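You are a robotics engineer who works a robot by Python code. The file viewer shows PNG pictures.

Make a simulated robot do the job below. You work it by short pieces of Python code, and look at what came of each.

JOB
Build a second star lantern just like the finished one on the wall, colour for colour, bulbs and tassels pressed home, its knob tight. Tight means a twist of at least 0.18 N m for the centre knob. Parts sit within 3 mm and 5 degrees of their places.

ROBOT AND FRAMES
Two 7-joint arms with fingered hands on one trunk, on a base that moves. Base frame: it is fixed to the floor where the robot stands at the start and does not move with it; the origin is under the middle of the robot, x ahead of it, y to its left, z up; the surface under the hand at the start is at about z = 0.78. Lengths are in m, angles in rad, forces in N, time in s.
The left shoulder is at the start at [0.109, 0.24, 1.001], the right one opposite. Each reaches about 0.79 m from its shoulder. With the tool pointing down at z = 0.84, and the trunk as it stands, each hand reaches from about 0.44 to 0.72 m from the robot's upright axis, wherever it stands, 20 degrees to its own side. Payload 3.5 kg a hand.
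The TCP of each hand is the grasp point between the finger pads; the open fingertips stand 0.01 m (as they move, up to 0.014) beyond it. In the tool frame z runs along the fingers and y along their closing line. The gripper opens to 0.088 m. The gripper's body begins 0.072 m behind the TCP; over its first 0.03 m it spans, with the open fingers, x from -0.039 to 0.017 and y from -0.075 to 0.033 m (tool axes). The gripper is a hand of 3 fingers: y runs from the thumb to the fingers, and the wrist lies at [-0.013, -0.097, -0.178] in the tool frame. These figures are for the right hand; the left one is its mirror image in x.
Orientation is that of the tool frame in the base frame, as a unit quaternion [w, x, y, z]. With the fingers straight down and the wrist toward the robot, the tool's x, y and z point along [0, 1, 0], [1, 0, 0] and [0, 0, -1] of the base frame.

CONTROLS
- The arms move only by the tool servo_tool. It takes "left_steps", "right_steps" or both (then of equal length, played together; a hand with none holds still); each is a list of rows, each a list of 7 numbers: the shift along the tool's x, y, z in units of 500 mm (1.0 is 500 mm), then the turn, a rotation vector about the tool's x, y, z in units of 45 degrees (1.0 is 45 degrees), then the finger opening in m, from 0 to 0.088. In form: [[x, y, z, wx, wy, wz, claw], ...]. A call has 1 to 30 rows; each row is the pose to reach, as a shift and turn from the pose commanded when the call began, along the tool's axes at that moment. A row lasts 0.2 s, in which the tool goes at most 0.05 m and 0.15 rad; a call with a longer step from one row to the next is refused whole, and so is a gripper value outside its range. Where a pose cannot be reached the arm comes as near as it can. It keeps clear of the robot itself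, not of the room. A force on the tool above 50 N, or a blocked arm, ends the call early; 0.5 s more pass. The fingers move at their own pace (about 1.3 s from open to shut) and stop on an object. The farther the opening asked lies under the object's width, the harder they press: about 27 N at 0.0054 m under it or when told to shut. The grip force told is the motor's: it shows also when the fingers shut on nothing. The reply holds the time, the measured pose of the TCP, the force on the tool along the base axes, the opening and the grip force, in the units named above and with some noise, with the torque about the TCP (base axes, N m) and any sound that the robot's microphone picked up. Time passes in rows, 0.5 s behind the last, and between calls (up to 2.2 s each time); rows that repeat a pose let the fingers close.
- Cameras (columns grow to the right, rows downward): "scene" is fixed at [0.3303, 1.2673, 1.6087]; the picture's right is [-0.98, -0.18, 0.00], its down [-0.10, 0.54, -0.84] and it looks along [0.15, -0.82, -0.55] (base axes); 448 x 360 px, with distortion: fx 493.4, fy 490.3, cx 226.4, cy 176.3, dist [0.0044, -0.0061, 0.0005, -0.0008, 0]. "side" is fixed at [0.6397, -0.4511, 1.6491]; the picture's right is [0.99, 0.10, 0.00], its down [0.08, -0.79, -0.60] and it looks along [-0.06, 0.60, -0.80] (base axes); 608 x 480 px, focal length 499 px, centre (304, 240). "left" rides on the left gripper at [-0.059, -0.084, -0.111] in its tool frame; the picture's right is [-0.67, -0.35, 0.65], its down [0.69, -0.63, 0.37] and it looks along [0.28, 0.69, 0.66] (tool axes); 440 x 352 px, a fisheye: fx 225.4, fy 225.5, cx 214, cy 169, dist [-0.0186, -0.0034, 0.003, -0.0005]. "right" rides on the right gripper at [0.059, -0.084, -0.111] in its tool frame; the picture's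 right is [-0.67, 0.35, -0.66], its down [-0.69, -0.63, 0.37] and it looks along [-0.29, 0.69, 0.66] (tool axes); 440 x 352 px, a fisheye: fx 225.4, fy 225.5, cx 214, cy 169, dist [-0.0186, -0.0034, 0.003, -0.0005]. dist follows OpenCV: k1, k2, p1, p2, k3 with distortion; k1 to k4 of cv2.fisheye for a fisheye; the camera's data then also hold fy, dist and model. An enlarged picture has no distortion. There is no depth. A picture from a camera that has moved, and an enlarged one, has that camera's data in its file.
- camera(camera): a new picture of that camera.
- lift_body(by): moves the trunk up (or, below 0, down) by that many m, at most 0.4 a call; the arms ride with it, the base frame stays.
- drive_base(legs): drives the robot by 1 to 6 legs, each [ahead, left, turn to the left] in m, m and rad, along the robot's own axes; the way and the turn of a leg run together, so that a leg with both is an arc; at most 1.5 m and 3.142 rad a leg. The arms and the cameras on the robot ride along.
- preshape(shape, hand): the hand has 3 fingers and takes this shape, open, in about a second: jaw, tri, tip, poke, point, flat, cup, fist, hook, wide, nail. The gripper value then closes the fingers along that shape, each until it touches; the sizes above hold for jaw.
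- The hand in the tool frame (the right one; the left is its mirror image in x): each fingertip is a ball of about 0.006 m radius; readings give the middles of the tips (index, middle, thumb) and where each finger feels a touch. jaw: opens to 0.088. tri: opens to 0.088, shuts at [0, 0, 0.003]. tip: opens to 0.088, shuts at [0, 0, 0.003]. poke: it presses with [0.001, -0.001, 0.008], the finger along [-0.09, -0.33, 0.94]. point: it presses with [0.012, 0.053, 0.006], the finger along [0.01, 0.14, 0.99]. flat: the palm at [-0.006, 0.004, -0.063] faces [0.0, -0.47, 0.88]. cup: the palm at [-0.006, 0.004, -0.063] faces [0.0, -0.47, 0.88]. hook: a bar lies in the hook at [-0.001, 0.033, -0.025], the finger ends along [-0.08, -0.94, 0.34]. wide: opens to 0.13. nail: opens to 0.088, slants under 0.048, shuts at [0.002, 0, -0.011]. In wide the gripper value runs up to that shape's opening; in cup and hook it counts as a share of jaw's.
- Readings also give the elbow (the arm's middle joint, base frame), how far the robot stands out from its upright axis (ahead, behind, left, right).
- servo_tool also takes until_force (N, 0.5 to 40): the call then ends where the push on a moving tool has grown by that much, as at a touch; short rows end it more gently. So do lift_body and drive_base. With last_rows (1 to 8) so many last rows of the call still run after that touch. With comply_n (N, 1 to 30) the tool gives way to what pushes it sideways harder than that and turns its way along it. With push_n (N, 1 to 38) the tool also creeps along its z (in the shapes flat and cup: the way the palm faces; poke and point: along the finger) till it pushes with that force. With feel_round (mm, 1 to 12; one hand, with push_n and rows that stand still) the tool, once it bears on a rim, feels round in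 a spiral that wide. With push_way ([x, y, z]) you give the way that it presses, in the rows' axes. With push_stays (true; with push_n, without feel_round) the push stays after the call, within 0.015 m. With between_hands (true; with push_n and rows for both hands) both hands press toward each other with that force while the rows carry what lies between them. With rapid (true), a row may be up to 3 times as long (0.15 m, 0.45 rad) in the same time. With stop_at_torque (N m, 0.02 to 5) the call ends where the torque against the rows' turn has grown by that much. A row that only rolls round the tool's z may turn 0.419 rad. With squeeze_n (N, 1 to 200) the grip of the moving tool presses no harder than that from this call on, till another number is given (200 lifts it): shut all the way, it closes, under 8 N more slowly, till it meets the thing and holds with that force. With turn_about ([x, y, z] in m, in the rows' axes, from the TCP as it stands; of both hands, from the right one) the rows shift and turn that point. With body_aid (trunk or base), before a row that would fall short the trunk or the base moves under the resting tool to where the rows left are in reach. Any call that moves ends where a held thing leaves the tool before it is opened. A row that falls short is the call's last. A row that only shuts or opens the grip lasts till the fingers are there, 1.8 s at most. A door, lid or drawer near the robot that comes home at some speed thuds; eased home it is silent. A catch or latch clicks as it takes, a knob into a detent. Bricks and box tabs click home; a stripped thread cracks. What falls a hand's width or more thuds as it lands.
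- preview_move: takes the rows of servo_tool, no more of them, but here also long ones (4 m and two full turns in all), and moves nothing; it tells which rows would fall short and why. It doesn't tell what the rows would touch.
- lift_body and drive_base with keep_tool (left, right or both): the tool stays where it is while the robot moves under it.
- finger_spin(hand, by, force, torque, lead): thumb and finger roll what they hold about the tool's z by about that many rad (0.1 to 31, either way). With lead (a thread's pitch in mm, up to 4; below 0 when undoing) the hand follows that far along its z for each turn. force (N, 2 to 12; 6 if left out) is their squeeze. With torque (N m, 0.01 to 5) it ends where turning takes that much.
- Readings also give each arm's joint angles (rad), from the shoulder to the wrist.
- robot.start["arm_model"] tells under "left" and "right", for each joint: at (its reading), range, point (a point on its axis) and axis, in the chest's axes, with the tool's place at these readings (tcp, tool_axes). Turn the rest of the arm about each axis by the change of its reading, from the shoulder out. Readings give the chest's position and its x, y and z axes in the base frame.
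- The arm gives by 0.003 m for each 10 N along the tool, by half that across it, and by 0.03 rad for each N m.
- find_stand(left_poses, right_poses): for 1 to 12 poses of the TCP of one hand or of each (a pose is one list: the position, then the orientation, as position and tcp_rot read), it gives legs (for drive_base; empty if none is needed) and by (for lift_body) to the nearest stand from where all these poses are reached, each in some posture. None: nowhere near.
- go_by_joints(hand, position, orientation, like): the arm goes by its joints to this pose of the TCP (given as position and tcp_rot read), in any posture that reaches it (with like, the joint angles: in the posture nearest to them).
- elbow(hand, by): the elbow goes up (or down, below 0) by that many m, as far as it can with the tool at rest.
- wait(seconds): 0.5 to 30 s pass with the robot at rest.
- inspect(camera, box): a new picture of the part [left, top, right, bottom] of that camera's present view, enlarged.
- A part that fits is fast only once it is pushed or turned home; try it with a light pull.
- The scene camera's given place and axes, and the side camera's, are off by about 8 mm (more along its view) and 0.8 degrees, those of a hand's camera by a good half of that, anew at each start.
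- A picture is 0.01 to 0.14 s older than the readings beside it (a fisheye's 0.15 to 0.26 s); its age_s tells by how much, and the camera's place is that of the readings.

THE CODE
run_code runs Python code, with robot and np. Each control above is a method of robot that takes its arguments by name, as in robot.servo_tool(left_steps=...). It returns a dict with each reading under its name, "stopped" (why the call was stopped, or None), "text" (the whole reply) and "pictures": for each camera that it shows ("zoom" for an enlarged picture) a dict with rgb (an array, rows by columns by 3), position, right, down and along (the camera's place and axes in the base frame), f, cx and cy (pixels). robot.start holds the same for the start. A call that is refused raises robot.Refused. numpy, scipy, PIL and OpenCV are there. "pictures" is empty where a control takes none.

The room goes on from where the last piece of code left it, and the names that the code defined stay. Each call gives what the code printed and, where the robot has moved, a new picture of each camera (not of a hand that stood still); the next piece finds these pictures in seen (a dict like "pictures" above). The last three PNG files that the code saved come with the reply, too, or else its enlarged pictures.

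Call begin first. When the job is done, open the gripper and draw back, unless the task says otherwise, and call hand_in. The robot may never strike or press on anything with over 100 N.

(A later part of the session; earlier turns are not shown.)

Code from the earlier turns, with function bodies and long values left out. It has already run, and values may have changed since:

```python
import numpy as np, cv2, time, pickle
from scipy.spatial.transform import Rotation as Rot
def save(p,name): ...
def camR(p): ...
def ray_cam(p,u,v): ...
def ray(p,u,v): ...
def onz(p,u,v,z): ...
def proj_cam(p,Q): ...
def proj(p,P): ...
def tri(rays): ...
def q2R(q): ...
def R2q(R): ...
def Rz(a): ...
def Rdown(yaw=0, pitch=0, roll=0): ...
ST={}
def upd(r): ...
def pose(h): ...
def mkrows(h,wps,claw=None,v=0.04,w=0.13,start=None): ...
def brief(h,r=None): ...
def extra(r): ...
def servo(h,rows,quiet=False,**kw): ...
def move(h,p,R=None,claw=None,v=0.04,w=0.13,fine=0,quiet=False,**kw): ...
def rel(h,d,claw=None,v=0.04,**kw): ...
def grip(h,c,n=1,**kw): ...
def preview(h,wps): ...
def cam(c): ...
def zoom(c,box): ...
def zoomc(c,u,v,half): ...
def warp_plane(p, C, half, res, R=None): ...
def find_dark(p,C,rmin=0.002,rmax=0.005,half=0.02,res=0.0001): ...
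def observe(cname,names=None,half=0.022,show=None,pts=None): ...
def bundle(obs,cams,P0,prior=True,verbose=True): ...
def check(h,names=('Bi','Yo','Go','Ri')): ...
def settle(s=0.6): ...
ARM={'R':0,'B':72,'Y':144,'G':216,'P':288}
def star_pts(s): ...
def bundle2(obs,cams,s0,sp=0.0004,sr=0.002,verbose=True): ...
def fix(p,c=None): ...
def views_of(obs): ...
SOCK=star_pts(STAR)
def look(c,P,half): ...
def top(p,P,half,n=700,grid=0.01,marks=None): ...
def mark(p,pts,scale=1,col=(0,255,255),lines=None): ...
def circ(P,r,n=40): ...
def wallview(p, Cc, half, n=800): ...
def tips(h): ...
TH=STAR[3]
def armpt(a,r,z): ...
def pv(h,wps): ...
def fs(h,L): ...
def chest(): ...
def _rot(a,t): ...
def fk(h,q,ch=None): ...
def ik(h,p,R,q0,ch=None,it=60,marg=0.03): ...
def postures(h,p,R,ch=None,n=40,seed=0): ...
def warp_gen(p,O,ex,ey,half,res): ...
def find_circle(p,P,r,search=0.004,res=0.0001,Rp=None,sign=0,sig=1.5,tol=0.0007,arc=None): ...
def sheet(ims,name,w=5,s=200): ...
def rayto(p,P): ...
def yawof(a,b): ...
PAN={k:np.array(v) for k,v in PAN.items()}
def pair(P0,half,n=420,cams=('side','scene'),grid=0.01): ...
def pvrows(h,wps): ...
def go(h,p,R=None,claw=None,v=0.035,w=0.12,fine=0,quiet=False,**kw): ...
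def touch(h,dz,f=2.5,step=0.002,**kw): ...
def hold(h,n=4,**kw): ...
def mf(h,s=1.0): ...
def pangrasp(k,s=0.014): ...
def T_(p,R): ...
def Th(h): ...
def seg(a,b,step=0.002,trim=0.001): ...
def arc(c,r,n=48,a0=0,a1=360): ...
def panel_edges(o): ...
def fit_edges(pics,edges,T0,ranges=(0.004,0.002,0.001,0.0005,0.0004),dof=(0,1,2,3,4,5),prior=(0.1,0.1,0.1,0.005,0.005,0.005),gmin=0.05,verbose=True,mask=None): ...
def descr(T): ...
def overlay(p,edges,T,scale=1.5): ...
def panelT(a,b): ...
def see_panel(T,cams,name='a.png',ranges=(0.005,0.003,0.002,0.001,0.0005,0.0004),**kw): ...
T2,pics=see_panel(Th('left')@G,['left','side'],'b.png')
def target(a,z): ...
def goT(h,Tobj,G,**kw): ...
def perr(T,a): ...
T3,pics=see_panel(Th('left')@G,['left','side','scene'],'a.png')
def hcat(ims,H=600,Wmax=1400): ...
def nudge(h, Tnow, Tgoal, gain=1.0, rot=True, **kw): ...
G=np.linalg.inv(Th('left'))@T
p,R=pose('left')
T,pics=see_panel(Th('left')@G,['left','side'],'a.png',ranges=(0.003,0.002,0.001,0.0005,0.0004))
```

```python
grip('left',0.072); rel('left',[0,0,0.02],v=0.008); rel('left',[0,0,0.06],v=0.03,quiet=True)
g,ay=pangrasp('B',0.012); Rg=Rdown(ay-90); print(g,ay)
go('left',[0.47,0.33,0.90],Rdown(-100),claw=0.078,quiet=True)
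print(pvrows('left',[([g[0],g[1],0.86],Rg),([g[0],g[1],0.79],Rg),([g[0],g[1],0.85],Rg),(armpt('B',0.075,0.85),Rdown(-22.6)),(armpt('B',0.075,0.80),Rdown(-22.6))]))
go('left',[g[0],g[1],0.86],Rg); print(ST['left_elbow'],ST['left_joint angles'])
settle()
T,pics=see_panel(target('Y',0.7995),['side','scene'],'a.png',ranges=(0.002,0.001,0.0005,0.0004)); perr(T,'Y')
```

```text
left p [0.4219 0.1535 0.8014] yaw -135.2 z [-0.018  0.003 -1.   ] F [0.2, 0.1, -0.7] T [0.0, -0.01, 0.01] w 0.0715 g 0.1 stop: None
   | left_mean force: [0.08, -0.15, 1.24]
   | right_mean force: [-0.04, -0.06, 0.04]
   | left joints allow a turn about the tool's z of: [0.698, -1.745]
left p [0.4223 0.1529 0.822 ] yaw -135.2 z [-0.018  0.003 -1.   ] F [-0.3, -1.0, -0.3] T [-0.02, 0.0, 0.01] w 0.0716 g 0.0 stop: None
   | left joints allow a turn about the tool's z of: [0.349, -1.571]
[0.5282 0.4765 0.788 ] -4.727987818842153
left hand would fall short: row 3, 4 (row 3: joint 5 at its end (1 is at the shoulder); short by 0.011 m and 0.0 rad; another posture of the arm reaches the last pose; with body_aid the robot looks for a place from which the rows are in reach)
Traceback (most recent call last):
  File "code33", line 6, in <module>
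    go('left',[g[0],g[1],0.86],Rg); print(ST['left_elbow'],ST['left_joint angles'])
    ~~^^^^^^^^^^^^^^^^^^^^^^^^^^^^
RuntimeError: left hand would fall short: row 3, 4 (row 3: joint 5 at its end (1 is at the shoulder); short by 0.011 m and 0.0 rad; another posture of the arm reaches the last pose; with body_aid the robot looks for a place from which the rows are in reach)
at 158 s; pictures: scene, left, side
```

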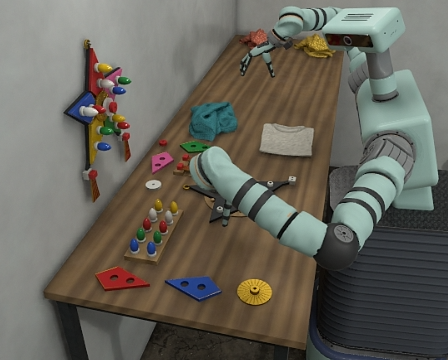

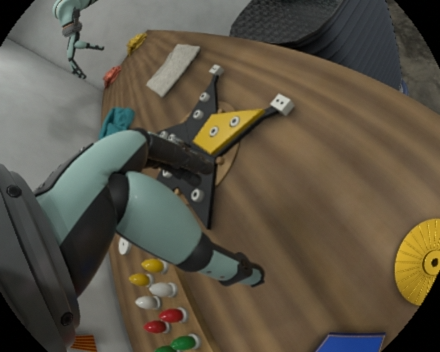

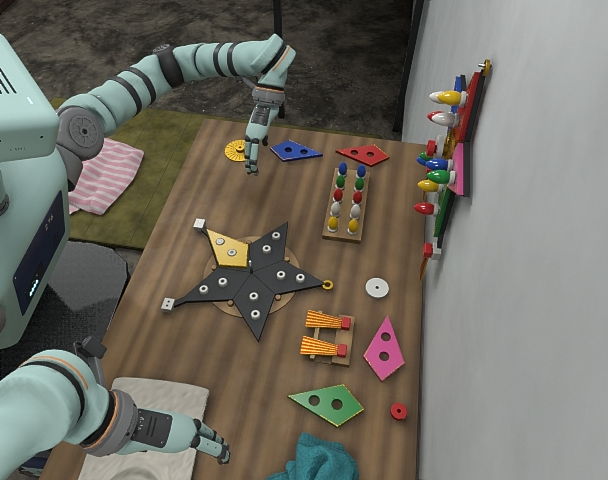

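```python
settle()
T,pics=see_panel(target('Y',0.7995),['side','scene'],'a.png',ranges=(0.002,0.001,0.0005,0.0004)); perr(T,'Y')
sd=fix(cam('side'),'side'); print('rug edge',onz(sd,135,248,0),onz(sd,60,240,0))
CH0=chest(); B0=np.array(ST['robot x, y, heading']); print(CH0,B0)
def chest_at(bx,by,hd,dz=0):
    t=CH0[0]-[B0[0],B0[1],0]; return np.array([bx,by,dz])+Rz(hd)@t, Rz(hd)@CH0[1]
gr,ar=pangrasp('R',0.012)
for by,hd in ((0.2,0),(0.25,-15),(0.25,-30),(0.33,-30),(0.33,-45)):
    ch=chest_at(-0.005,by,hd); print('base',by,hd,'shoulder',fk('left',ST['left_joint angles'],ch)[2][1])
    for nm,p,yaw in (('red',[gr[0],gr[1],0.79],-94.5),('red',[gr[0],gr[1],0.79],85.5),('blue',[g[0],g[1],0.79],-94.7)):
        Q=postures('left',p,Rdown(yaw),ch,n=25)
        print('  ',nm,yaw,len(Q),[q.round(1).tolist() for q in Q[:3]])
```

```text
fit inliers [0.73 0.19] p [0.4355 0.1404 0.7989] yaw 138.23 tilt(x,y of z-axis deg) [-1.25 -0.01]
  hole errors mm: inner [-0.77 -0.35 -2.9 ] outer [-0.23  0.31 -3.55]
rug edge [-0.1564  0.6894  0.    ] [-0.4774  0.6994  0.    ]
(array([0.0682, 0.0007, 1.0163]), array([[ 0.9481,  0.    ,  0.3179],
       [-0.0001,  1.    ,  0.0002],
       [-0.3179, -0.0002,  0.9481]])) [-0.0037 -0.0008 -0.    ]
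base 0.2 0 shoulder [0.1176 0.4386 1.0069]
   red -94.5 0 []
   red 85.5 11 [[2.1, 0.0, 2.4, 0.7, 0.1, 1.3, -2.0], [1.9, -0.1, 1.8, 0.8, -1.6, -1.6, 1.7], [1.7, -0.1, 1.3, 0.8, -1.1, -1.8, 1.8]]
   blue -94.7 9 [[2.3, 0.2, 2.5, 1.6, -1.1, -1.9, -2.2], [1.0, 1.2, -0.5, 1.6, -1.8, 1.8, 1.4], [0.9, 0.7, 0.1, 1.6, -2.7, 2.5, 1.0]]
base 0.25 -15 shoulder [0.1752 0.4488 1.0069]
   red -94.5 11 [[2.0, 0.7, 2.5, 0.8, -1.0, -2.0, -1.6], [1.4, 1.2, -1.0, 0.8, -1.6, 1.8, 1.0], [1.2, 0.9, 0.1, 0.7, -2.8, 2.3, 0.8]]
   red 85.5 10 [[2.2, 0.2, 2.5, 1.2, 0.1, 1.0, -2.0], [1.9, -0.1, 1.9, 1.2, -1.7, -1.3, 1.5], [1.6, -0.1, 1.2, 1.2, 1.0, 1.8, -2.7]]
   blue -94.7 10 [[2.4, 0.5, 2.5, 1.9, -1.3, -1.7, -2.4], [0.4, 1.3, 0.1, 1.8, -1.7, 1.7, 1.6], [0.5, 0.8, 0.4, 1.9, -2.8, 2.7, 1.1]]
base 0.25 -30 shoulder [0.2205 0.3953 1.0069]
   red -94.5 9 [[2.0, 1.0, 2.5, 1.0, -1.2, -2.0, -1.8], [0.7, 1.5, -0.3, 1.0, -1.6, 1.8, 1.1], [0.7, 1.1, 0.5, 1.0, -2.8, 2.5, 0.7]]
   red 85.5 11 [[2.3, 0.5, 2.5, 1.5, -0.0, 0.8, -1.9], [0.8, 1.3, -0.3, 1.5, 2.1, -2.8, -2.9], [1.9, 0.2, 2.1, 1.5, -1.8, -1.1, 1.2]]
   blue -94.7 10 [[2.8, 1.2, 2.4, 1.9, -2.0, -1.2, -2.5], [2.3, 0.8, 2.3, 1.9, -1.4, -1.8, -2.6], [-0.2, 1.1, 0.7, 1.9, -1.9, 1.9, 1.4]]
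base 0.33 -30 shoulder [0.2205 0.4753 1.0069]
   red -94.5 10 [[2.1, 0.8, 2.5, 1.2, -1.2, -1.8, -1.9], [0.7, 1.3, -0.2, 1.2, -1.8, 1.8, 1.3], [0.8, 0.9, 0.4, 1.2, -2.8, 2.4, 1.0]]
   red 85.5 9 [[2.2, 0.3, 2.5, 1.5, 0.0, 0.9, -1.9], [1.1, 1.3, -0.7, 1.5, 2.2, -2.8, -2.7], [1.9, 0.0, 1.9, 1.5, -1.7, -1.3, 1.4]]
   blue -94.7 11 [[2.6, 0.9, 2.5, 2.1, -1.6, -1.3, -2.6], [2.4, 0.6, 2.4, 2.1, -1.3, -1.7, -2.5], [0.0, 1.1, 0.6, 2.1, -2.0, 1.9, 1.7]]
base 0.33 -45 shoulder [0.2504 0.412  1.0069]
   red -94.5 9 [[2.2, 1.2, 2.5, 1.2, -1.4, -1.8, -2.0], [-0.1, 1.4, 0.5, 1.2, -1.7, 1.8, 1.2], [0.3, 1.0, 0.9, 1.2, -2.8, 2.5, 0.8]]
   red 85.5 10 [[2.3, 0.8, 2.5, 1.6, -0.3, 0.7, -1.6], [0.3, 1.4, 0.1, 1.6, 2.2, -2.8, -2.7], [2.0, 0.4, 2.2, 1.6, -2.0, -0.9, 1.2]]
   blue -94.7 11 [[2.9, 1.3, 2.1, 2.0, -1.9, -1.1, -2.6], [2.3, 1.0, 2.2, 2.1, -1.3, -1.8, -2.7], [-0.3, 0.8, 1.0, 2.1, -2.1, 2.1, 1.5]]
at 159 s; pictures: scene, side, a.png
```

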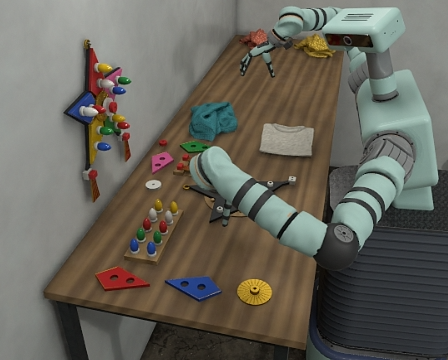

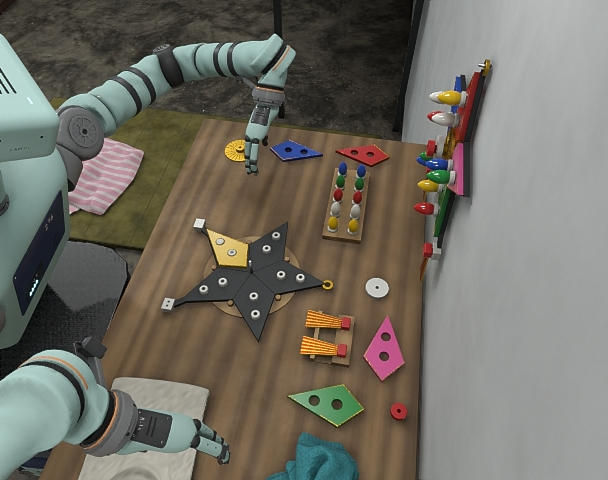

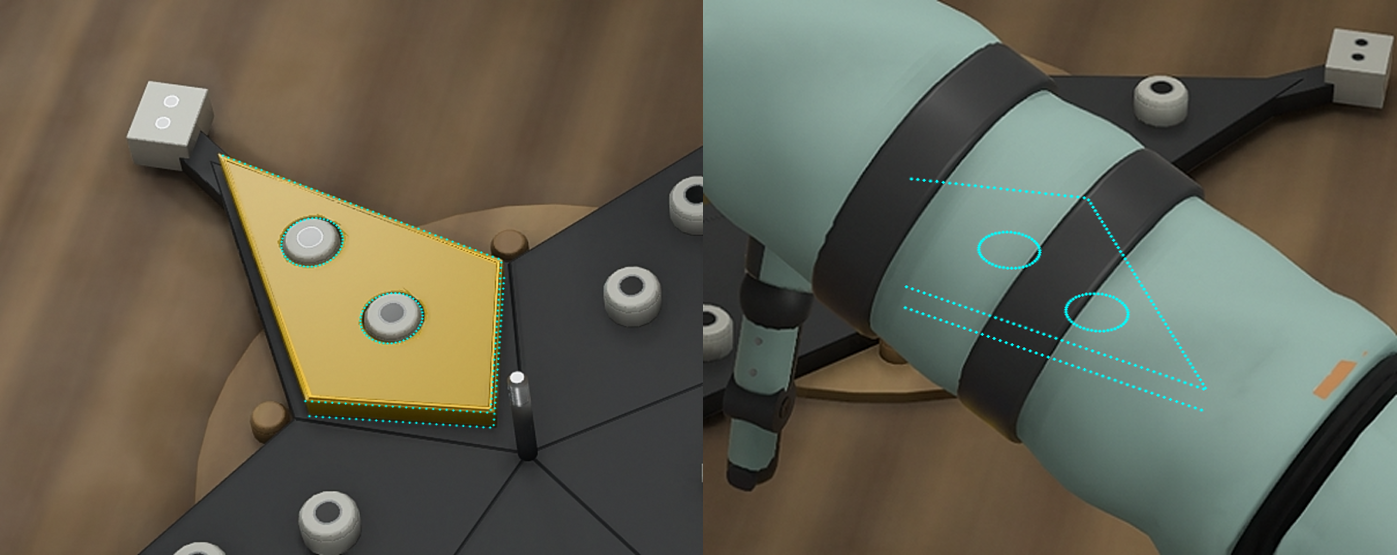

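```python
go('left',[0.46,0.28,0.95],Rdown(-45),quiet=True)
def drive_to(x,y,hd,**kw):
    bx,by,bh=ST['robot x, y, heading']; legs=[]
    d=Rz(-np.degrees(bh))@np.array([x-bx,y-by,0]); t=np.radians(hd)-bh
    if np.linalg.norm(d)>0.004: legs.append([float(d[0]),float(d[1]),0.0])
    if abs(t)>0.01: legs.append([0.0,0.0,float(t)])
    r=upd(robot.drive_base(legs=legs,**kw)); print('base',r['robot x, y, heading'],r['stopped']); extra(r); return r
drive_to(-0.012,0.24,0); drive_to(-0.012,0.24,-20)
brief('left'); brief('right')
go('left',[0.50,0.24,0.93],Rdown(-30)); settle()
def check(h,names=('Bi','Bo','Ri','Ro','Pi','Po','Gi')):
    out=[]
    for k in names:
        z=look(h,SOCK[k],0.015); b,_=find_dark(z,SOCK[k],half=0.02)
        if b: out.append('%s %s'%(k,((b[1]-SOCK[k])[:2]*1000).round(1)))
    print(h,*out)
check('left')
```

```text
base [-0.0103, 0.2446, 0.001] None
base [-0.0106, 0.2411, -0.352] None
left p [0.5187 0.3445 0.949 ] yaw -65.3 z [-0.006  0.001 -1.   ] F [0.1, 0.0, 0.4] T [-0.02, -0.02, -0.01] w 0.0778 g 0.1 stop: None
right p [ 0.3362 -0.2053  0.9994] yaw -20.4 z [ 0.001  0.006 -1.   ] F [-0.1, 0.1, -0.9] T [0.01, 0.0, 0.02] w 0.0879 g 0.2 stop: None
left p [0.4986 0.2414 0.9307] yaw -29.7 z [ 0.003  0.002 -1.   ] F [-0.5, 0.0, -0.4] T [0.0, -0.01, 0.01] w 0.0778 g 0.0 stop: None
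   | left joints allow a turn about the tool's z of: [1.92, -0.873]
left Bi [-0.5  0.2] Bo [-0.6  0.4] Ri [-0.2  0.2] Ro [-0.1  0.3] Pi [-0.2 -0. ] Po [ 0.1 -0.2] Gi [ 0.  -0.1]
at 167 s; pictures: scene, right, left, side, 665_zoom.png, 667_zoom.png, 669_zoom.png
```

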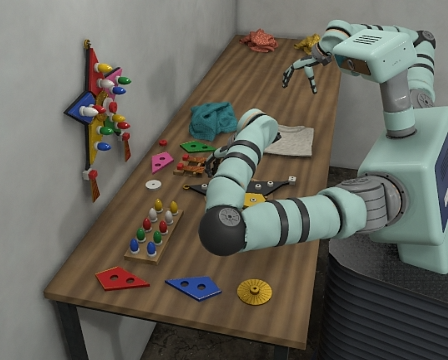

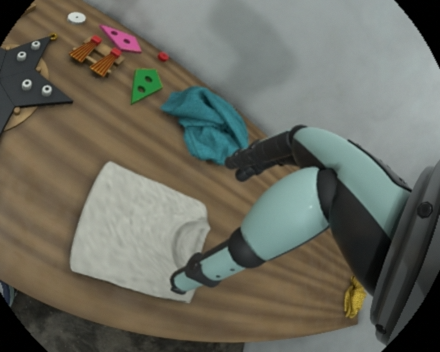

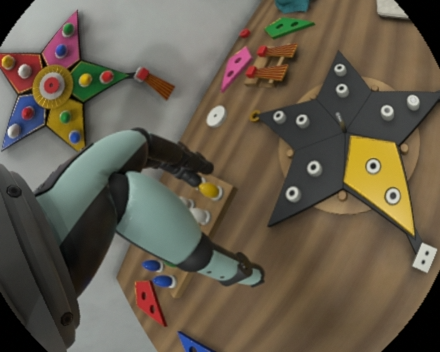

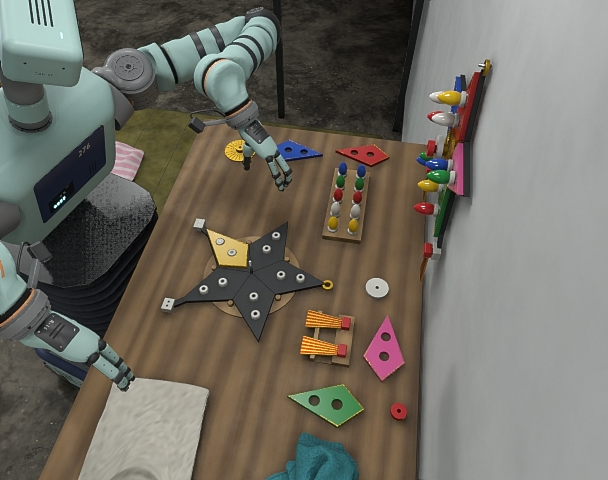

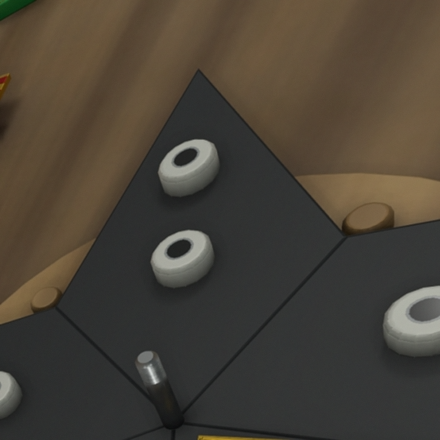

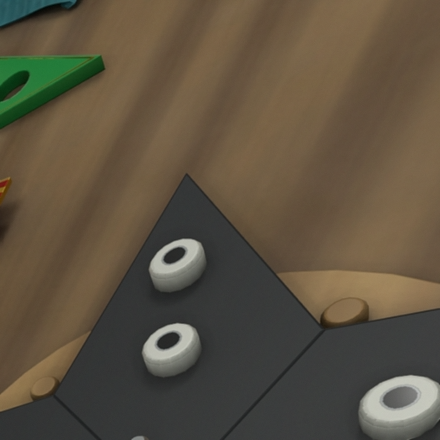

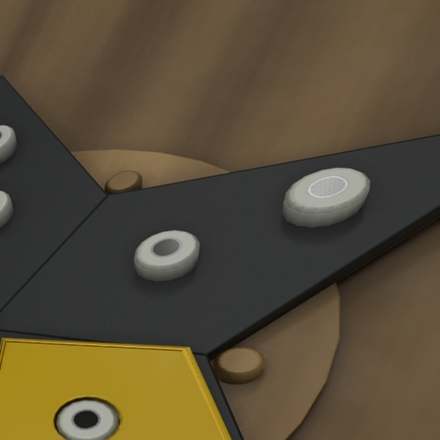

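```python
def pvseq(h,wps,n=30):
    # long preview along the waypoints, with continuous rotation vectors
    rows=mkrows(h,wps,v=0.06,w=0.3)
    if len(rows)>n:
        idx=np.unique(np.round(np.linspace(0,len(rows)-1,n)).astype(int)); rows=[rows[i] for i in idx]
    try: return '(%d rows) '%len(rows)+robot.preview_move(**{h+'_steps':rows})['text'].split('\n')[0]
    except robot.Refused as e: return 'refused '+str(e)
def P3(g,z): return np.array([g[0],g[1],z])
print(ST['left_joint angles'])
print(pvseq('left',[(P3(g,0.86),Rg),(P3(g,0.79),Rg),(P3(g,0.85),Rg),(armpt('B',0.075,0.85),Rdown(-22.6)),(armpt('B',0.075,0.80),Rdown(-22.6))]))
for yw in(-94.5,85.5):
    print(yw,pvseq('left',[(P3(gr,0.88),Rdown(yw)),(P3(gr,0.79),Rdown(yw))]))
for yw in (-94.5,85.5):
    Q=postures('left',P3(gr,0.79),Rdown(yw),n=60)
    for q in Q: print(yw,q.round(2),fk('left',q)[2][3].round(2))
```

```text
[1.531, 1.372, -0.737, 2.386, 1.881, -1.871, 1.794]
(15 rows) every row is in reach
-94.5 (8 rows) every row is in reach
85.5 (9 rows) every row is in reach
-94.5 [ 1.94  0.79  2.54  0.78 -1.07 -2.03 -1.65] [0.49 0.44 1.05]
-94.5 [ 1.21  1.26 -0.71  0.78 -1.7   1.88  0.99] [0.44 0.58 0.97]
-94.5 [ 1.1   0.96  0.16  0.77 -2.77  2.38  0.72] [0.45 0.54 0.92]
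-94.5 [ 1.59  0.59  1.64  0.79  1.21  2.81 -0.28] [0.49 0.42 0.96]
-94.5 [ 1.83  1.3  -2.21  0.78 -2.78 -1.57 -1.42] [0.46 0.55 1.06]
-94.5 [ 1.16  1.21 -0.52  0.77  2.54 -1.96 -0.88] [0.44 0.58 0.96]
-94.5 [ 1.14  0.84  0.46  0.77  2.   -2.63 -0.5 ] [0.46 0.52 0.91]
-94.5 [ 1.91  1.25 -2.44  0.78 -0.38  1.57  0.72] [0.46 0.54 1.07]
-94.5 [1.94 0.79 2.54 0.78 0.72 2.03 0.14] [0.49 0.44 1.05]
-94.5 [ 1.32  1.32 -1.03  0.78  2.81 -1.77 -1.05] [0.44 0.58 1.  ]
-94.5 [1.16 0.81 0.53 0.77 2.82 2.7  0.38] [0.46 0.51 0.9 ]
-94.5 [ 1.42  1.34 -1.27  0.79 -1.24  1.7   0.97] [0.45 0.58 1.01]
85.5 [ 2.21  0.3   2.53  1.29  0.04  0.95 -1.95] [0.45 0.28 1.1 ]
85.5 [ 1.94  0.06  1.99  1.31 -1.79 -1.24  1.4 ] [0.44 0.25 1.01]
85.5 [ 1.62  0.01  1.45  1.31  0.98  1.66 -2.7 ] [0.43 0.26 0.92]
85.5 [ 2.    1.23 -2.09  1.3  -2.17  1.78 -1.4 ] [0.47 0.52 1.09]
85.5 [ 1.74  1.28 -1.64  1.31 -2.52  2.04 -1.56] [0.46 0.54 1.05]
85.5 [ 1.98  1.23 -2.06  1.3   2.07 -1.8   2.85] [0.47 0.52 1.09]
85.5 [ 1.29  0.16  0.87  1.3   1.18  2.22 -2.93] [0.43 0.33 0.85]
85.5 [ 1.91  0.05  1.94  1.31  0.71  1.28 -2.46] [0.44 0.24 1.  ]
85.5 [ 1.36  0.11  0.99  1.3  -0.58 -2.09  1.68] [0.43 0.31 0.86]
85.5 [ 1.75  1.28 -1.66  1.31  1.99 -2.03  2.94] [0.46 0.54 1.05]
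85.5 [ 1.19  0.28  0.63  1.29  0.04 -2.49  2.06] [0.43 0.37 0.84]
85.5 [ 2.17  1.13 -2.43  1.29  2.18 -1.57  2.75] [0.47 0.49 1.12]
85.5 [ 1.59  0.02  1.4   1.31 -1.1  -1.7   1.46] [0.43 0.27 0.91]
85.5 [ 2.21  1.09 -2.53  1.29 -1.79  1.5  -1.31] [0.47 0.48 1.13]
85.5 [ 1.12  0.4   0.44  1.29  0.49 -2.76  2.4 ] [0.44 0.41 0.83]
85.5 [ 2.21  0.29  2.52  1.29 -2.58 -0.96  1.68] [0.45 0.28 1.09]
at 167 s; pictures: scene, side
```

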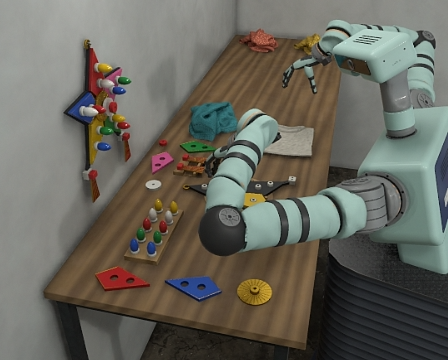

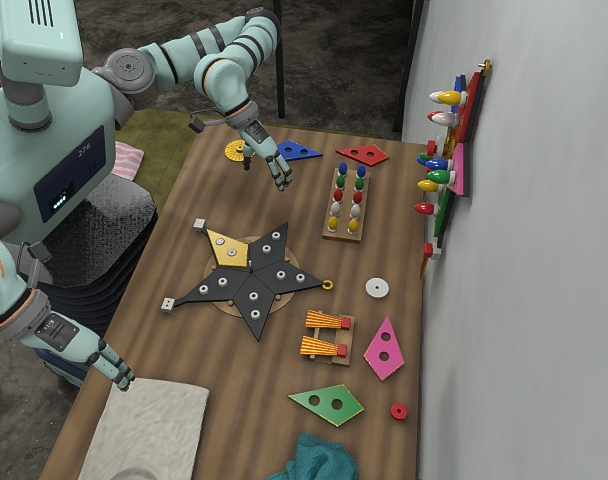

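```python
lib11=r'''
def elb(h):
    e=ST[h+'_elbow']; print('  elbow',e,'q',ST[h+'_joint angles'])
    if e[0]>0.18 and e[2]<0.885: raise RuntimeError('elbow low')
def pick_panel(h,T0,yaw,s=0.012,claw=0.078,cams=None,zhigh=0.86):
    g=T0[:3,3]+s*T0[:3,0]; Rg=Rdown(yaw)
    go(h,P3(g,zhigh),Rg,claw=claw,quiet=True); elb(h)
    go(h,P3(g,0.802),Rg,v=0.02,fine=1); elb(h)
    r=touch(h,0.015,f=2.5,step=0.0015)
    if pose(h)[0][2]>0.7925: raise RuntimeError('touched early')
    grip(h,0.04,squeeze_n=7,quiet=True); hold(h,3)
    cams=cams or [h,'side']
    T1,_=see_panel(T0,cams,'a.png',ranges=(0.007,0.005,0.003,0.002,0.001,0.0005,0.0004))
    G=np.linalg.inv(Th(h))@T1
    rel(h,[0,0,0.03],v=0.006); settle()
    T2,_=see_panel(Th(h)@G,cams,'b.png')
    return np.linalg.inv(Th(h))@T2
def hover_panel(h,a,G,cams=None):
    cams=cams or [h,'side']
    goT(h,target(a,0.818),G,v=0.01,quiet=True); settle(); elb(h)
    T,_=see_panel(Th(h)@G,cams,'a.png'); e1,e2=perr(T,a)
    for i in range(3):
        G=np.linalg.inv(Th(h))@T
        Tg=target(a,0.8135); Tm=T.copy(); Tm[2,3]=Tg[2,3]+(T[2,3]-Tg[2,3])/0.7
        nudge(h,Tm,Tg,gain=0.7); settle()
        T,_=see_panel(Th(h)@G,cams,'a.png',ranges=(0.003,0.002,0.001,0.0005,0.0004)); e1,e2=perr(T,a)
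        if max(np.linalg.norm(e1[:2]),np.linalg.norm(e2[:2]))<1.2: break
    return T
def seat_panel(h,a,T,cams=None):
    cams=cams or [h,'side']
    G=np.linalg.inv(Th(h))@T; p,R=pose(h); e1,e2=perr(T,a); c=-0.5*(e1+e2)/2/1000; dz=T[2,3]-0.7975
    servo(h,mkrows(h,[(p+[c[0],c[1],-0.0015],R),(p+[c[0],c[1],-dz],R)],v=0.0016),until_force=4)
    print(mf(h))
    T,_=see_panel(Th(h)@G,cams,'b.png',ranges=(0.003,0.002,0.001,0.0005,0.0004)); perr(T,a); return T
'''
exec(lib11); open('lib11.py','w').write(lib11)
G=pick_panel('left',panelT(*PAN['B']),-94.7)
```

```text
elbow [0.291, 0.6857, 1.1098] q [1.567, 2.056, -1.468, 1.899, 2.871, -1.288, -1.025]
left p [0.5263 0.4772 0.8036] yaw -94.8 z [ 0.004 -0.    -1.   ] F [0.3, 0.6, 0.4] T [0.01, 0.0, -0.03] w 0.0778 g 0.1 stop: None
   | left joints allow a turn about the tool's z of: [0.175, -0.873]
  elbow [0.3079, 0.6818, 1.1014] q [1.478, 2.004, -1.553, 1.906, 2.824, -1.101, -1.21]
left p [0.5281 0.4747 0.7901] yaw -94.8 z [ 0.002  0.002 -1.   ] F [1.6, -0.3, 2.8] T [-0.11, -0.02, 0.05] w 0.0782 g 0.0 stop: stopped in row 10 (left hand): the force on the tool changed by as much as was asked; the commanded pose now lies on the row's line, as far along as the tool got
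   | left_touch: [-, [0.0078, 0.0462, 0.0099], -]
   | left joints allow a turn about the tool's z of: [0.175, -0.698]
   | stopped in row 10 (left hand): the force on the tool changed by as much as was asked; the commanded pose now lies on the row's line, as far along as the tool got
left p [0.5282 0.4753 0.7908] yaw -94.8 z [ 0.002  0.004 -1.   ] F [-0.3, -1.1, 1.8] T [-0.06, -0.04, -0.01] w 0.0566 g 7.3 stop: None
   | left_mean force: [-0.14, -0.65, 1.86]
   | left_touch: [[-0.0069, 0.0321, 0.0027], [0.0069, 0.0301, 0.0082], [-0.0015, -0.0296, 0.0034]]
   | right_mean force: [-0.03, 0.12, 0.07]
   | left joints allow a turn about the tool's z of: [0.175, -0.698]
  fit inliers [0.44 0.68] p [0.5131 0.4757 0.7884] yaw -5.46 tilt(x,y of z-axis deg) [0.07 0.85]
left p [0.5293 0.4753 0.819 ] yaw -94.8 z [ 0.002  0.006 -1.   ] F [-0.5, -0.1, -0.2] T [-0.02, 0.02, -0.01] w 0.0564 g 7.1 stop: None
   | left_touch: [[-0.0069, 0.0317, 0.0025], [0.0076, 0.0273, 0.0033], [-0.0027, -0.0303, 0.0027]]
   | left joints allow a turn about the tool's z of: [0.175, -0.873]
  fit inliers [0.32 0.61] p [0.5139 0.4768 0.8171] yaw -5.41 tilt(x,y of z-axis deg) [-0.06  1.49]
at 179 s; pictures: scene, left, side, a.png, b.png
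```

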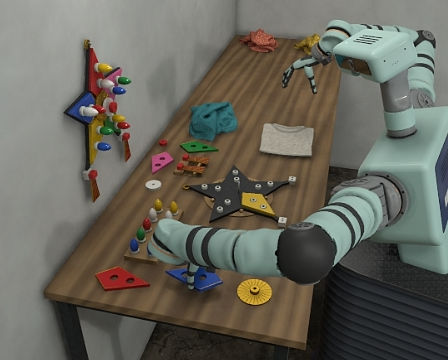

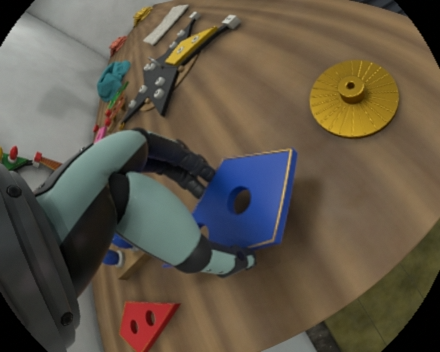

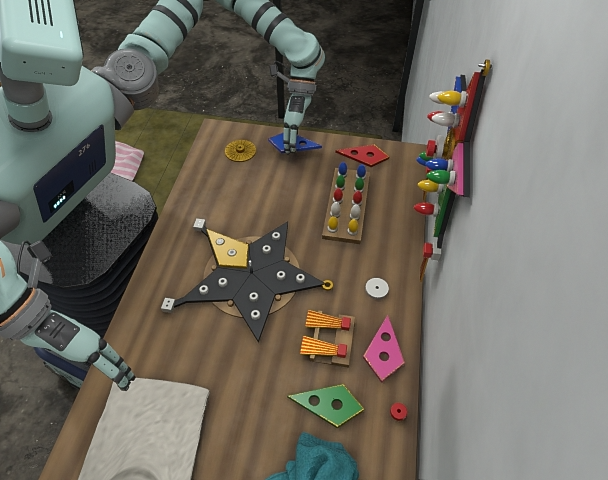

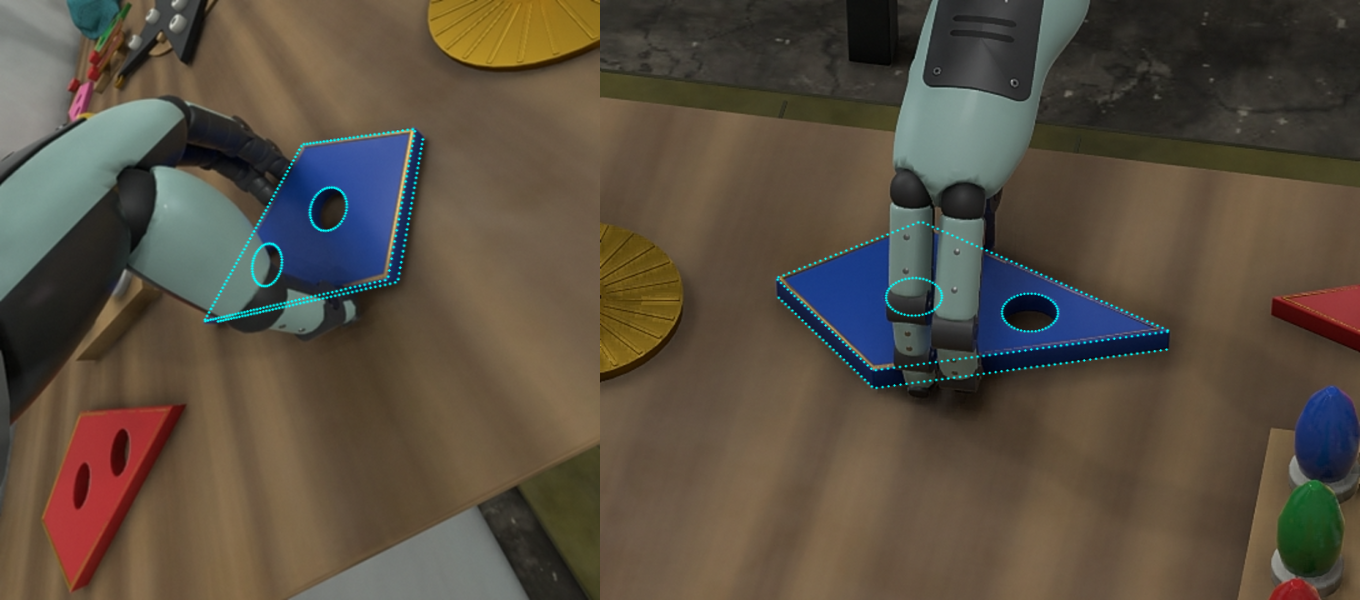

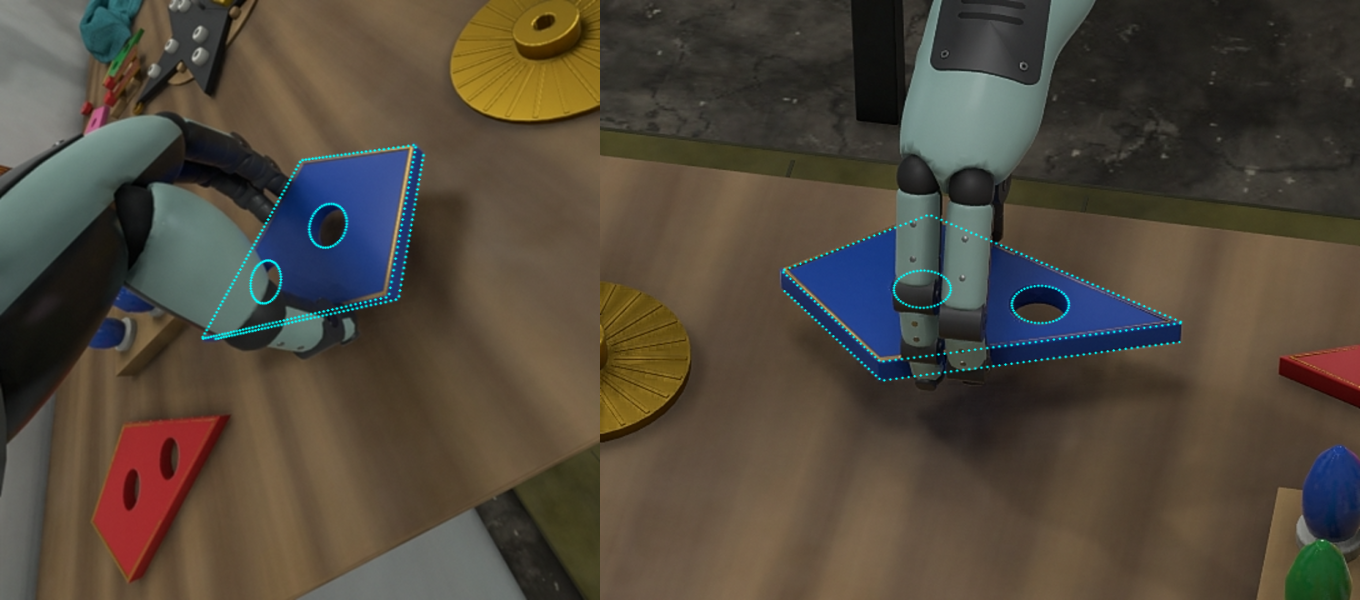

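```python
rel('left',[0,0,0.035],v=0.015,quiet=True)
goT('left',target('B',0.852),G,v=0.02,w=0.08); elb('left')
T=hover_panel('left','B',G)
```

```text
left p [0.512  0.1722 0.8554] yaw -22.0 z [-0.03   0.009 -1.   ] F [-0.3, -0.4, -0.5] T [-0.02, -0.02, -0.02] w 0.0554 g 7.0 stop: None
   | left_touch: [[-0.0076, 0.0319, 0.0024], [0.0068, 0.0271, 0.0027], [-0.002, -0.0299, 0.0033]]
   | left joints allow a turn about the tool's z of: [2.443, -1.571]
  elbow [0.4756, 0.5031, 1.0764] q [1.869, 1.155, -1.382, 2.241, 1.576, -1.662, 2.059]
  elbow [0.4803, 0.5009, 1.0523] q [1.782, 1.129, -1.412, 2.239, 1.45, -1.628, 2.075]
  fit inliers [0.51 0.58] p [0.5085 0.1591 0.8167] yaw 67.54 tilt(x,y of z-axis deg) [ 2.18 -2.37]
  hole errors mm: inner [ 1.37  1.4  14.93] outer [ 1.31  1.45 15.88]
  fit inliers [0.46 0.4 ] p [0.5064 0.157  0.8139] yaw 67.70 tilt(x,y of z-axis deg) [-0.27  0.99]
  hole errors mm: inner [-0.74 -0.71 12.11] outer [-0.9  -0.62 11.54]
at 187 s; pictures: scene, left, side, a.png
```

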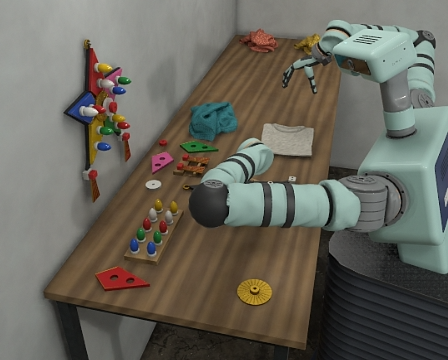

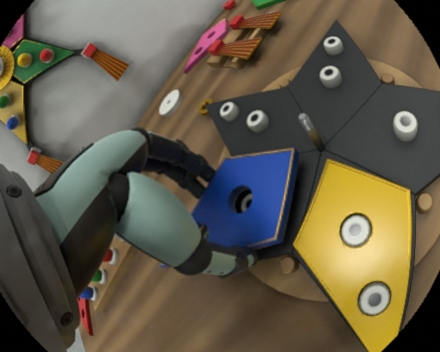

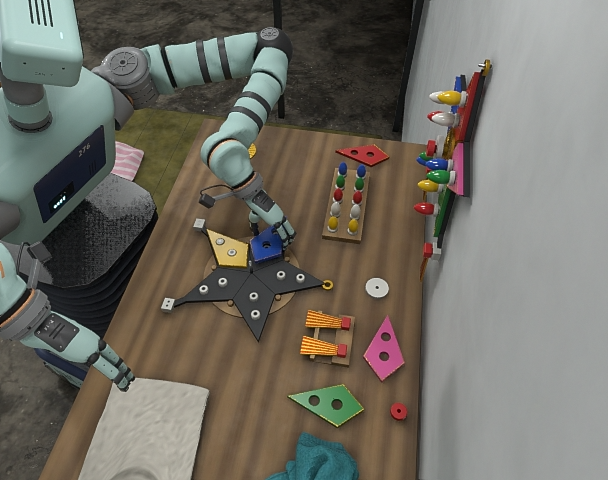

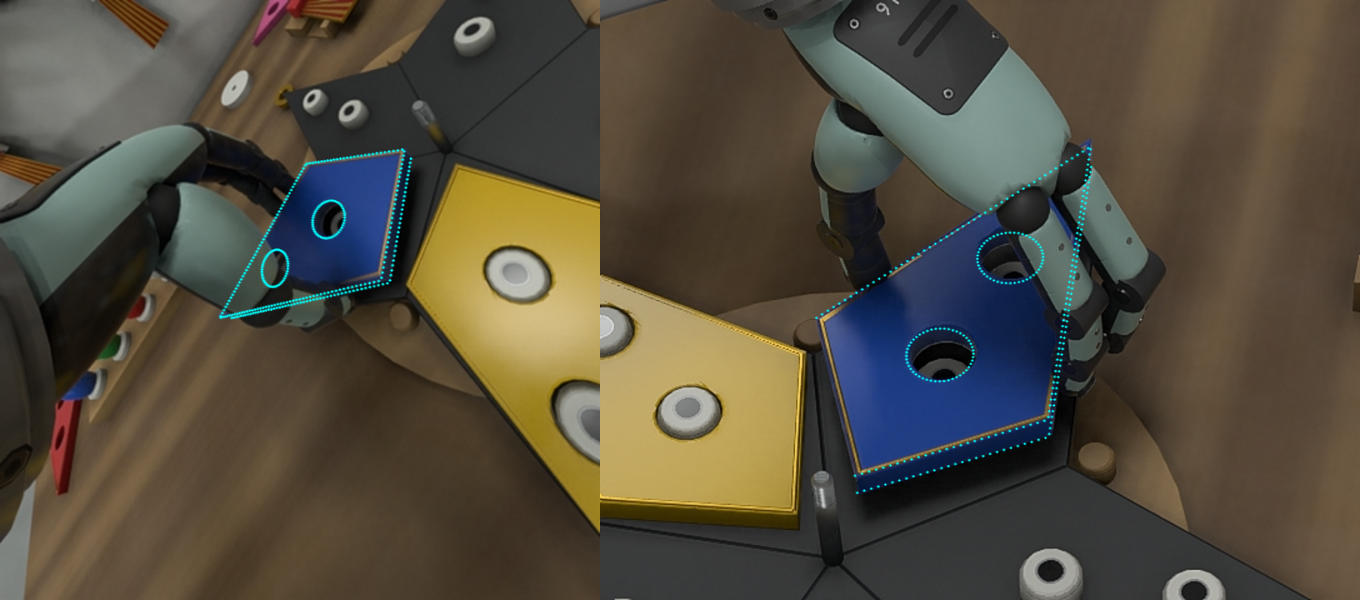

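```python
T=seat_panel('left','B',T)
if T[2,3]<0.8012:
    grip('left',0.07); rel('left',[0,0,0.02],v=0.008); rel('left',[0,0,0.06],v=0.03,quiet=True)
    for yw,sg in((-94.5,1),(85.5,-1)):
        print(yw,pvseq('left',[(P3(gr,0.88),Rdown(yw)),(P3(gr,0.79),Rdown(yw)),(P3(gr,0.88),Rdown(yw)),([0.56,0.36,0.88],Rdown(yw+sg*90)),(armpt('R',0.077,0.86),Rdown(yw+sg*179.9))]))
```

```text
hole errors mm: inner [-0.74 -0.71 12.11] outer [-0.9  -0.62 11.54]
left p [0.515  0.1732 0.8016] yaw -22.1 z [-0.007 -0.019 -1.   ] F [0.0, 0.5, 0.1] T [-0.03, -0.01, 0.0] w 0.0532 g 7.3 stop: stopped in row 11 (left hand): the force on the tool changed by as much as was asked; the commanded pose now lies on the row's line, as far along as the tool got
   | left_touch: [[-0.0072, 0.0312, 0.0031], [0.0065, 0.0267, 0.0033], [-0.0014, -0.0297, 0.0031]]
   | left joints allow a turn about the tool's z of: [2.793, -0.698]
   | stopped in row 11 (left hand): the force on the tool changed by as much as was asked; the commanded pose now lies on the row's line, as far along as the tool got
[-0.21  0.06  0.37]
  fit inliers [0.4  0.48] p [0.5076 0.1574 0.8002] yaw 67.27 tilt(x,y of z-axis deg) [0.54 1.23]
  hole errors mm: inner [ 0.43 -0.31 -1.62] outer [ 0.55 -0.33 -2.55]
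left p [0.5149 0.1732 0.8015] yaw -22.2 z [-0.007 -0.022 -1.   ] F [0.1, 0.0, 0.1] T [0.01, 0.0, 0.0] w 0.0682 g 0.2 stop: None
   | left_mean force: [-0.16, -0.05, -0.18]
   | right_mean force: [0.1, 0.11, 0.06]
   | left joints allow a turn about the tool's z of: [2.793, -0.698]
left p [0.5146 0.1723 0.8214] yaw -22.2 z [-0.005 -0.021 -1.   ] F [-0.2, 0.5, -0.6] T [0.0, -0.02, -0.01] w 0.0682 g 0.1 stop: None
   | left joints allow a turn about the tool's z of: [2.618, -0.698]
-94.5 (23 rows) left hand would fall short: row 23 (row 23: joint 5, 7 at its end (1 is at the shoulder); short by 0.039 m and 0.227 rad; another posture of the arm reaches the last pose; with body_aid the robot looks for a place from which the rows are in reach)
85.5 (23 rows) every row is in reach
at 194 s; pictures: scene, left, side, b.png
```

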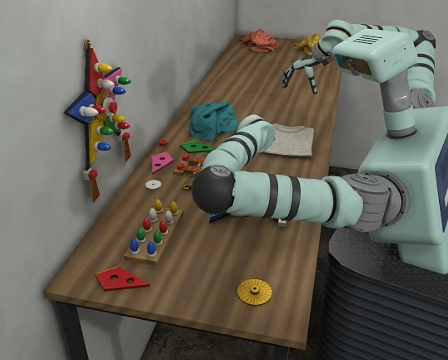

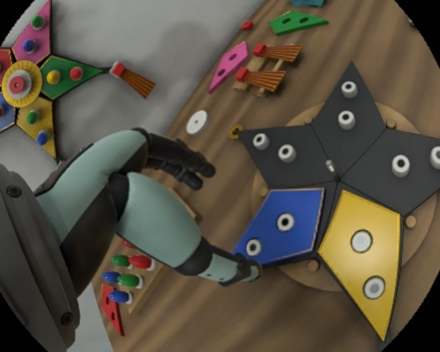

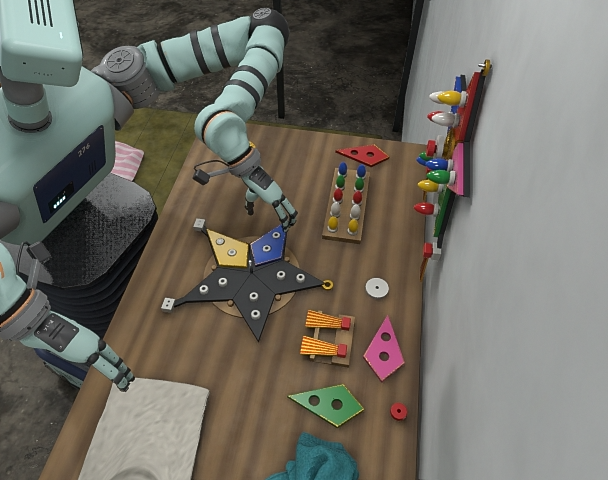

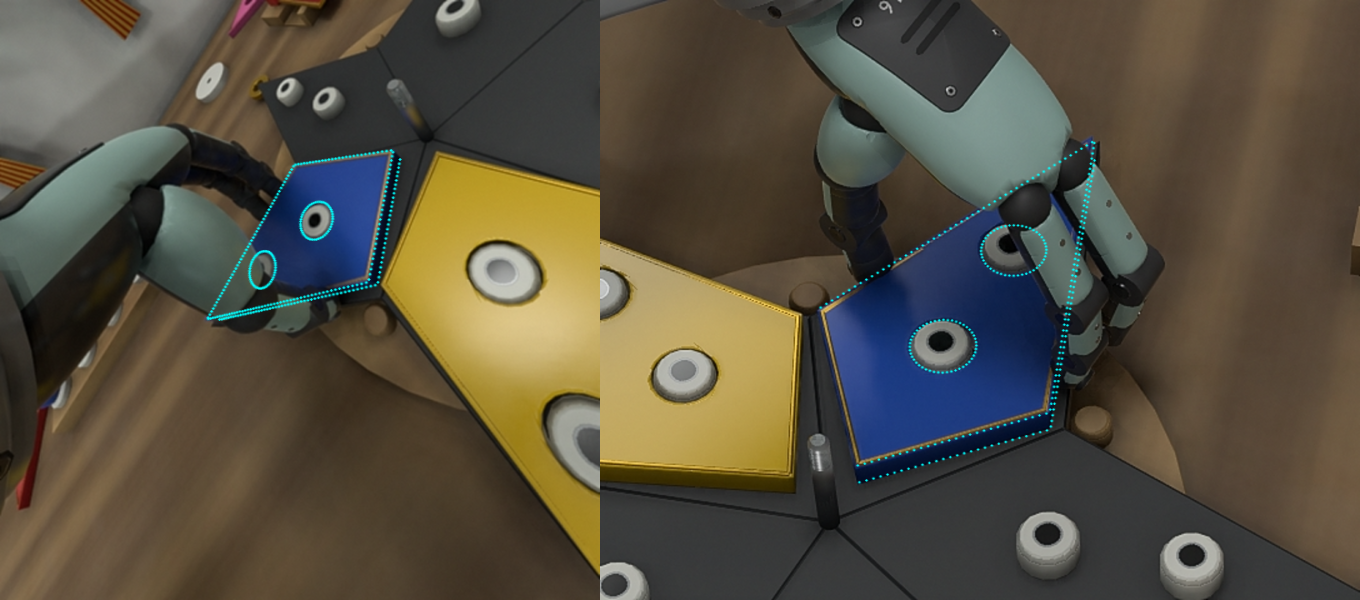

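```python
go('left',[0.56,0.40,0.88],Rdown(0),claw=0.078,quiet=True); elb('left')
go('left',[0.62,0.483,0.87],Rdown(85.5)); elb('left')
print(pvseq('left',[(P3(gr,0.86),Rdown(85.5)),(P3(gr,0.79),Rdown(85.5)),(P3(gr,0.86),Rdown(85.5)),([0.60,0.48,0.87],Rdown(85.5)),([0.54,0.36,0.87],Rdown(-4.5)),(armpt('R',0.077,0.86),Rdown(-94.4))]))
```

```text
!! off target 0.003120897306865434 0.39701517022579935
  elbow [0.3371, 0.6656, 1.1043] q [1.691, 1.904, -1.309, 2.377, 1.576, -1.438, 1.803]
left p [0.6194 0.4826 0.8687] yaw 83.8 z [-0.002 -0.006 -1.   ] F [0.6, -0.1, -1.1] T [0.0, -0.02, -0.03] w 0.0748 g 0.1 stop: None
   | left joints allow a turn about the tool's z of: [2.793, 0.0]
  !! off target 0.0014866068747318437 1.7265334094567217
  elbow [0.4056, 0.5685, 1.1787] q [2.59, 1.408, -2.538, 1.813, 2.194, -1.85, 3.025]
(20 rows) left hand would fall short: row 8, 9 (row 8: joint 3, 7 at its end (1 is at the shoulder); short by 0.025 m and 0.0 rad; another posture of the arm reaches the last pose; with body_aid the robot looks for a place from which the rows are in reach)
at 199 s; pictures: scene, left, side
```

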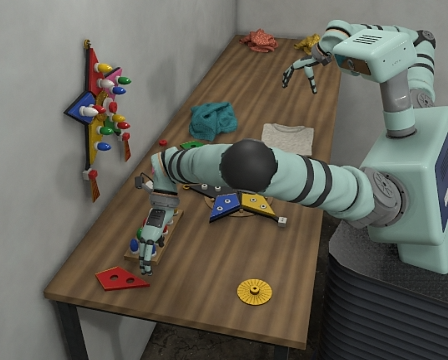

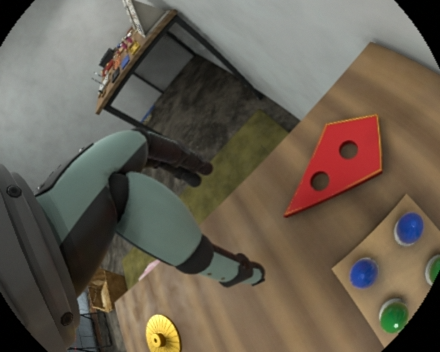

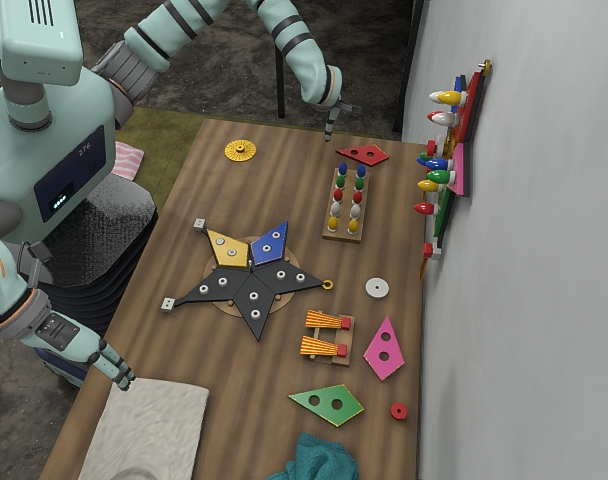

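```python
G=pick_panel('left',panelT(*PAN['R']),85.5,cams=['left','scene'],zhigh=0.86)
```

```text
elbow [0.4505, 0.5215, 1.1389] q [2.258, 1.257, -2.264, 1.346, 2.217, -1.874, 2.815]
left p [0.7102 0.4822 0.8012] yaw 85.2 z [-0.004  0.    -1.   ] F [0.6, 0.7, 1.1] T [-0.01, 0.01, 0.03] w 0.0748 g 0.1 stop: None
   | left joints allow a turn about the tool's z of: [1.745, -0.524]
  elbow [0.464, 0.5169, 1.1119] q [2.122, 1.218, -2.243, 1.333, 2.131, -1.733, 2.813]
left p [0.71   0.481  0.7904] yaw 85.3 z [-0.004  0.006 -1.   ] F [-0.9, -0.9, 1.4] T [0.09, 0.03, -0.03] w 0.0759 g 0.0 stop: stopped in row 10 (left hand): the force on the tool changed by as much as was asked; the commanded pose now lies on the row's line, as far along as the tool got
   | left_touch: [-, [0.0069, 0.047, 0.01], -]
   | left joints allow a turn about the tool's z of: [1.745, -0.524]
   | stopped in row 10 (left hand): the force on the tool changed by as much as was asked; the commanded pose now lies on the row's line, as far along as the tool got
left p [0.7099 0.4813 0.7903] yaw 85.2 z [-0.004  0.    -1.   ] F [0.3, -0.9, 1.7] T [0.0, 0.02, 0.03] w 0.0558 g 7.2 stop: None
   | left_mean force: [0.27, 0.02, 1.7]
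   | left_touch: [[-0.0077, 0.0329, 0.0032], [0.0064, 0.0345, 0.0099], [-0.0021, -0.0317, 0.0025]]
   | right_mean force: [-0.28, -0.15, 0.13]
   | left joints allow a turn about the tool's z of: [1.745, -0.524]
  fit inliers [0.52 0.69] p [0.724  0.481  0.7875] yaw 173.39 tilt(x,y of z-axis deg) [-0.34 -0.21]
left p [0.71   0.4838 0.8187] yaw 85.2 z [-0.004  0.    -1.   ] F [0.4, 0.8, -0.6] T [0.0, 0.02, 0.01] w 0.0542 g 7.0 stop: None
   | left_touch: [[-0.0056, 0.0341, 0.003], -, [-0.0034, -0.0283, 0.0025]]
   | left joints allow a turn about the tool's z of: [1.745, -0.349]
  fit inliers [0.35 0.47] p [0.7244 0.4824 0.8173] yaw 174.87 tilt(x,y of z-axis deg) [-1.23  0.27]
at 209 s; pictures: scene, left, side, a.png, b.png
```

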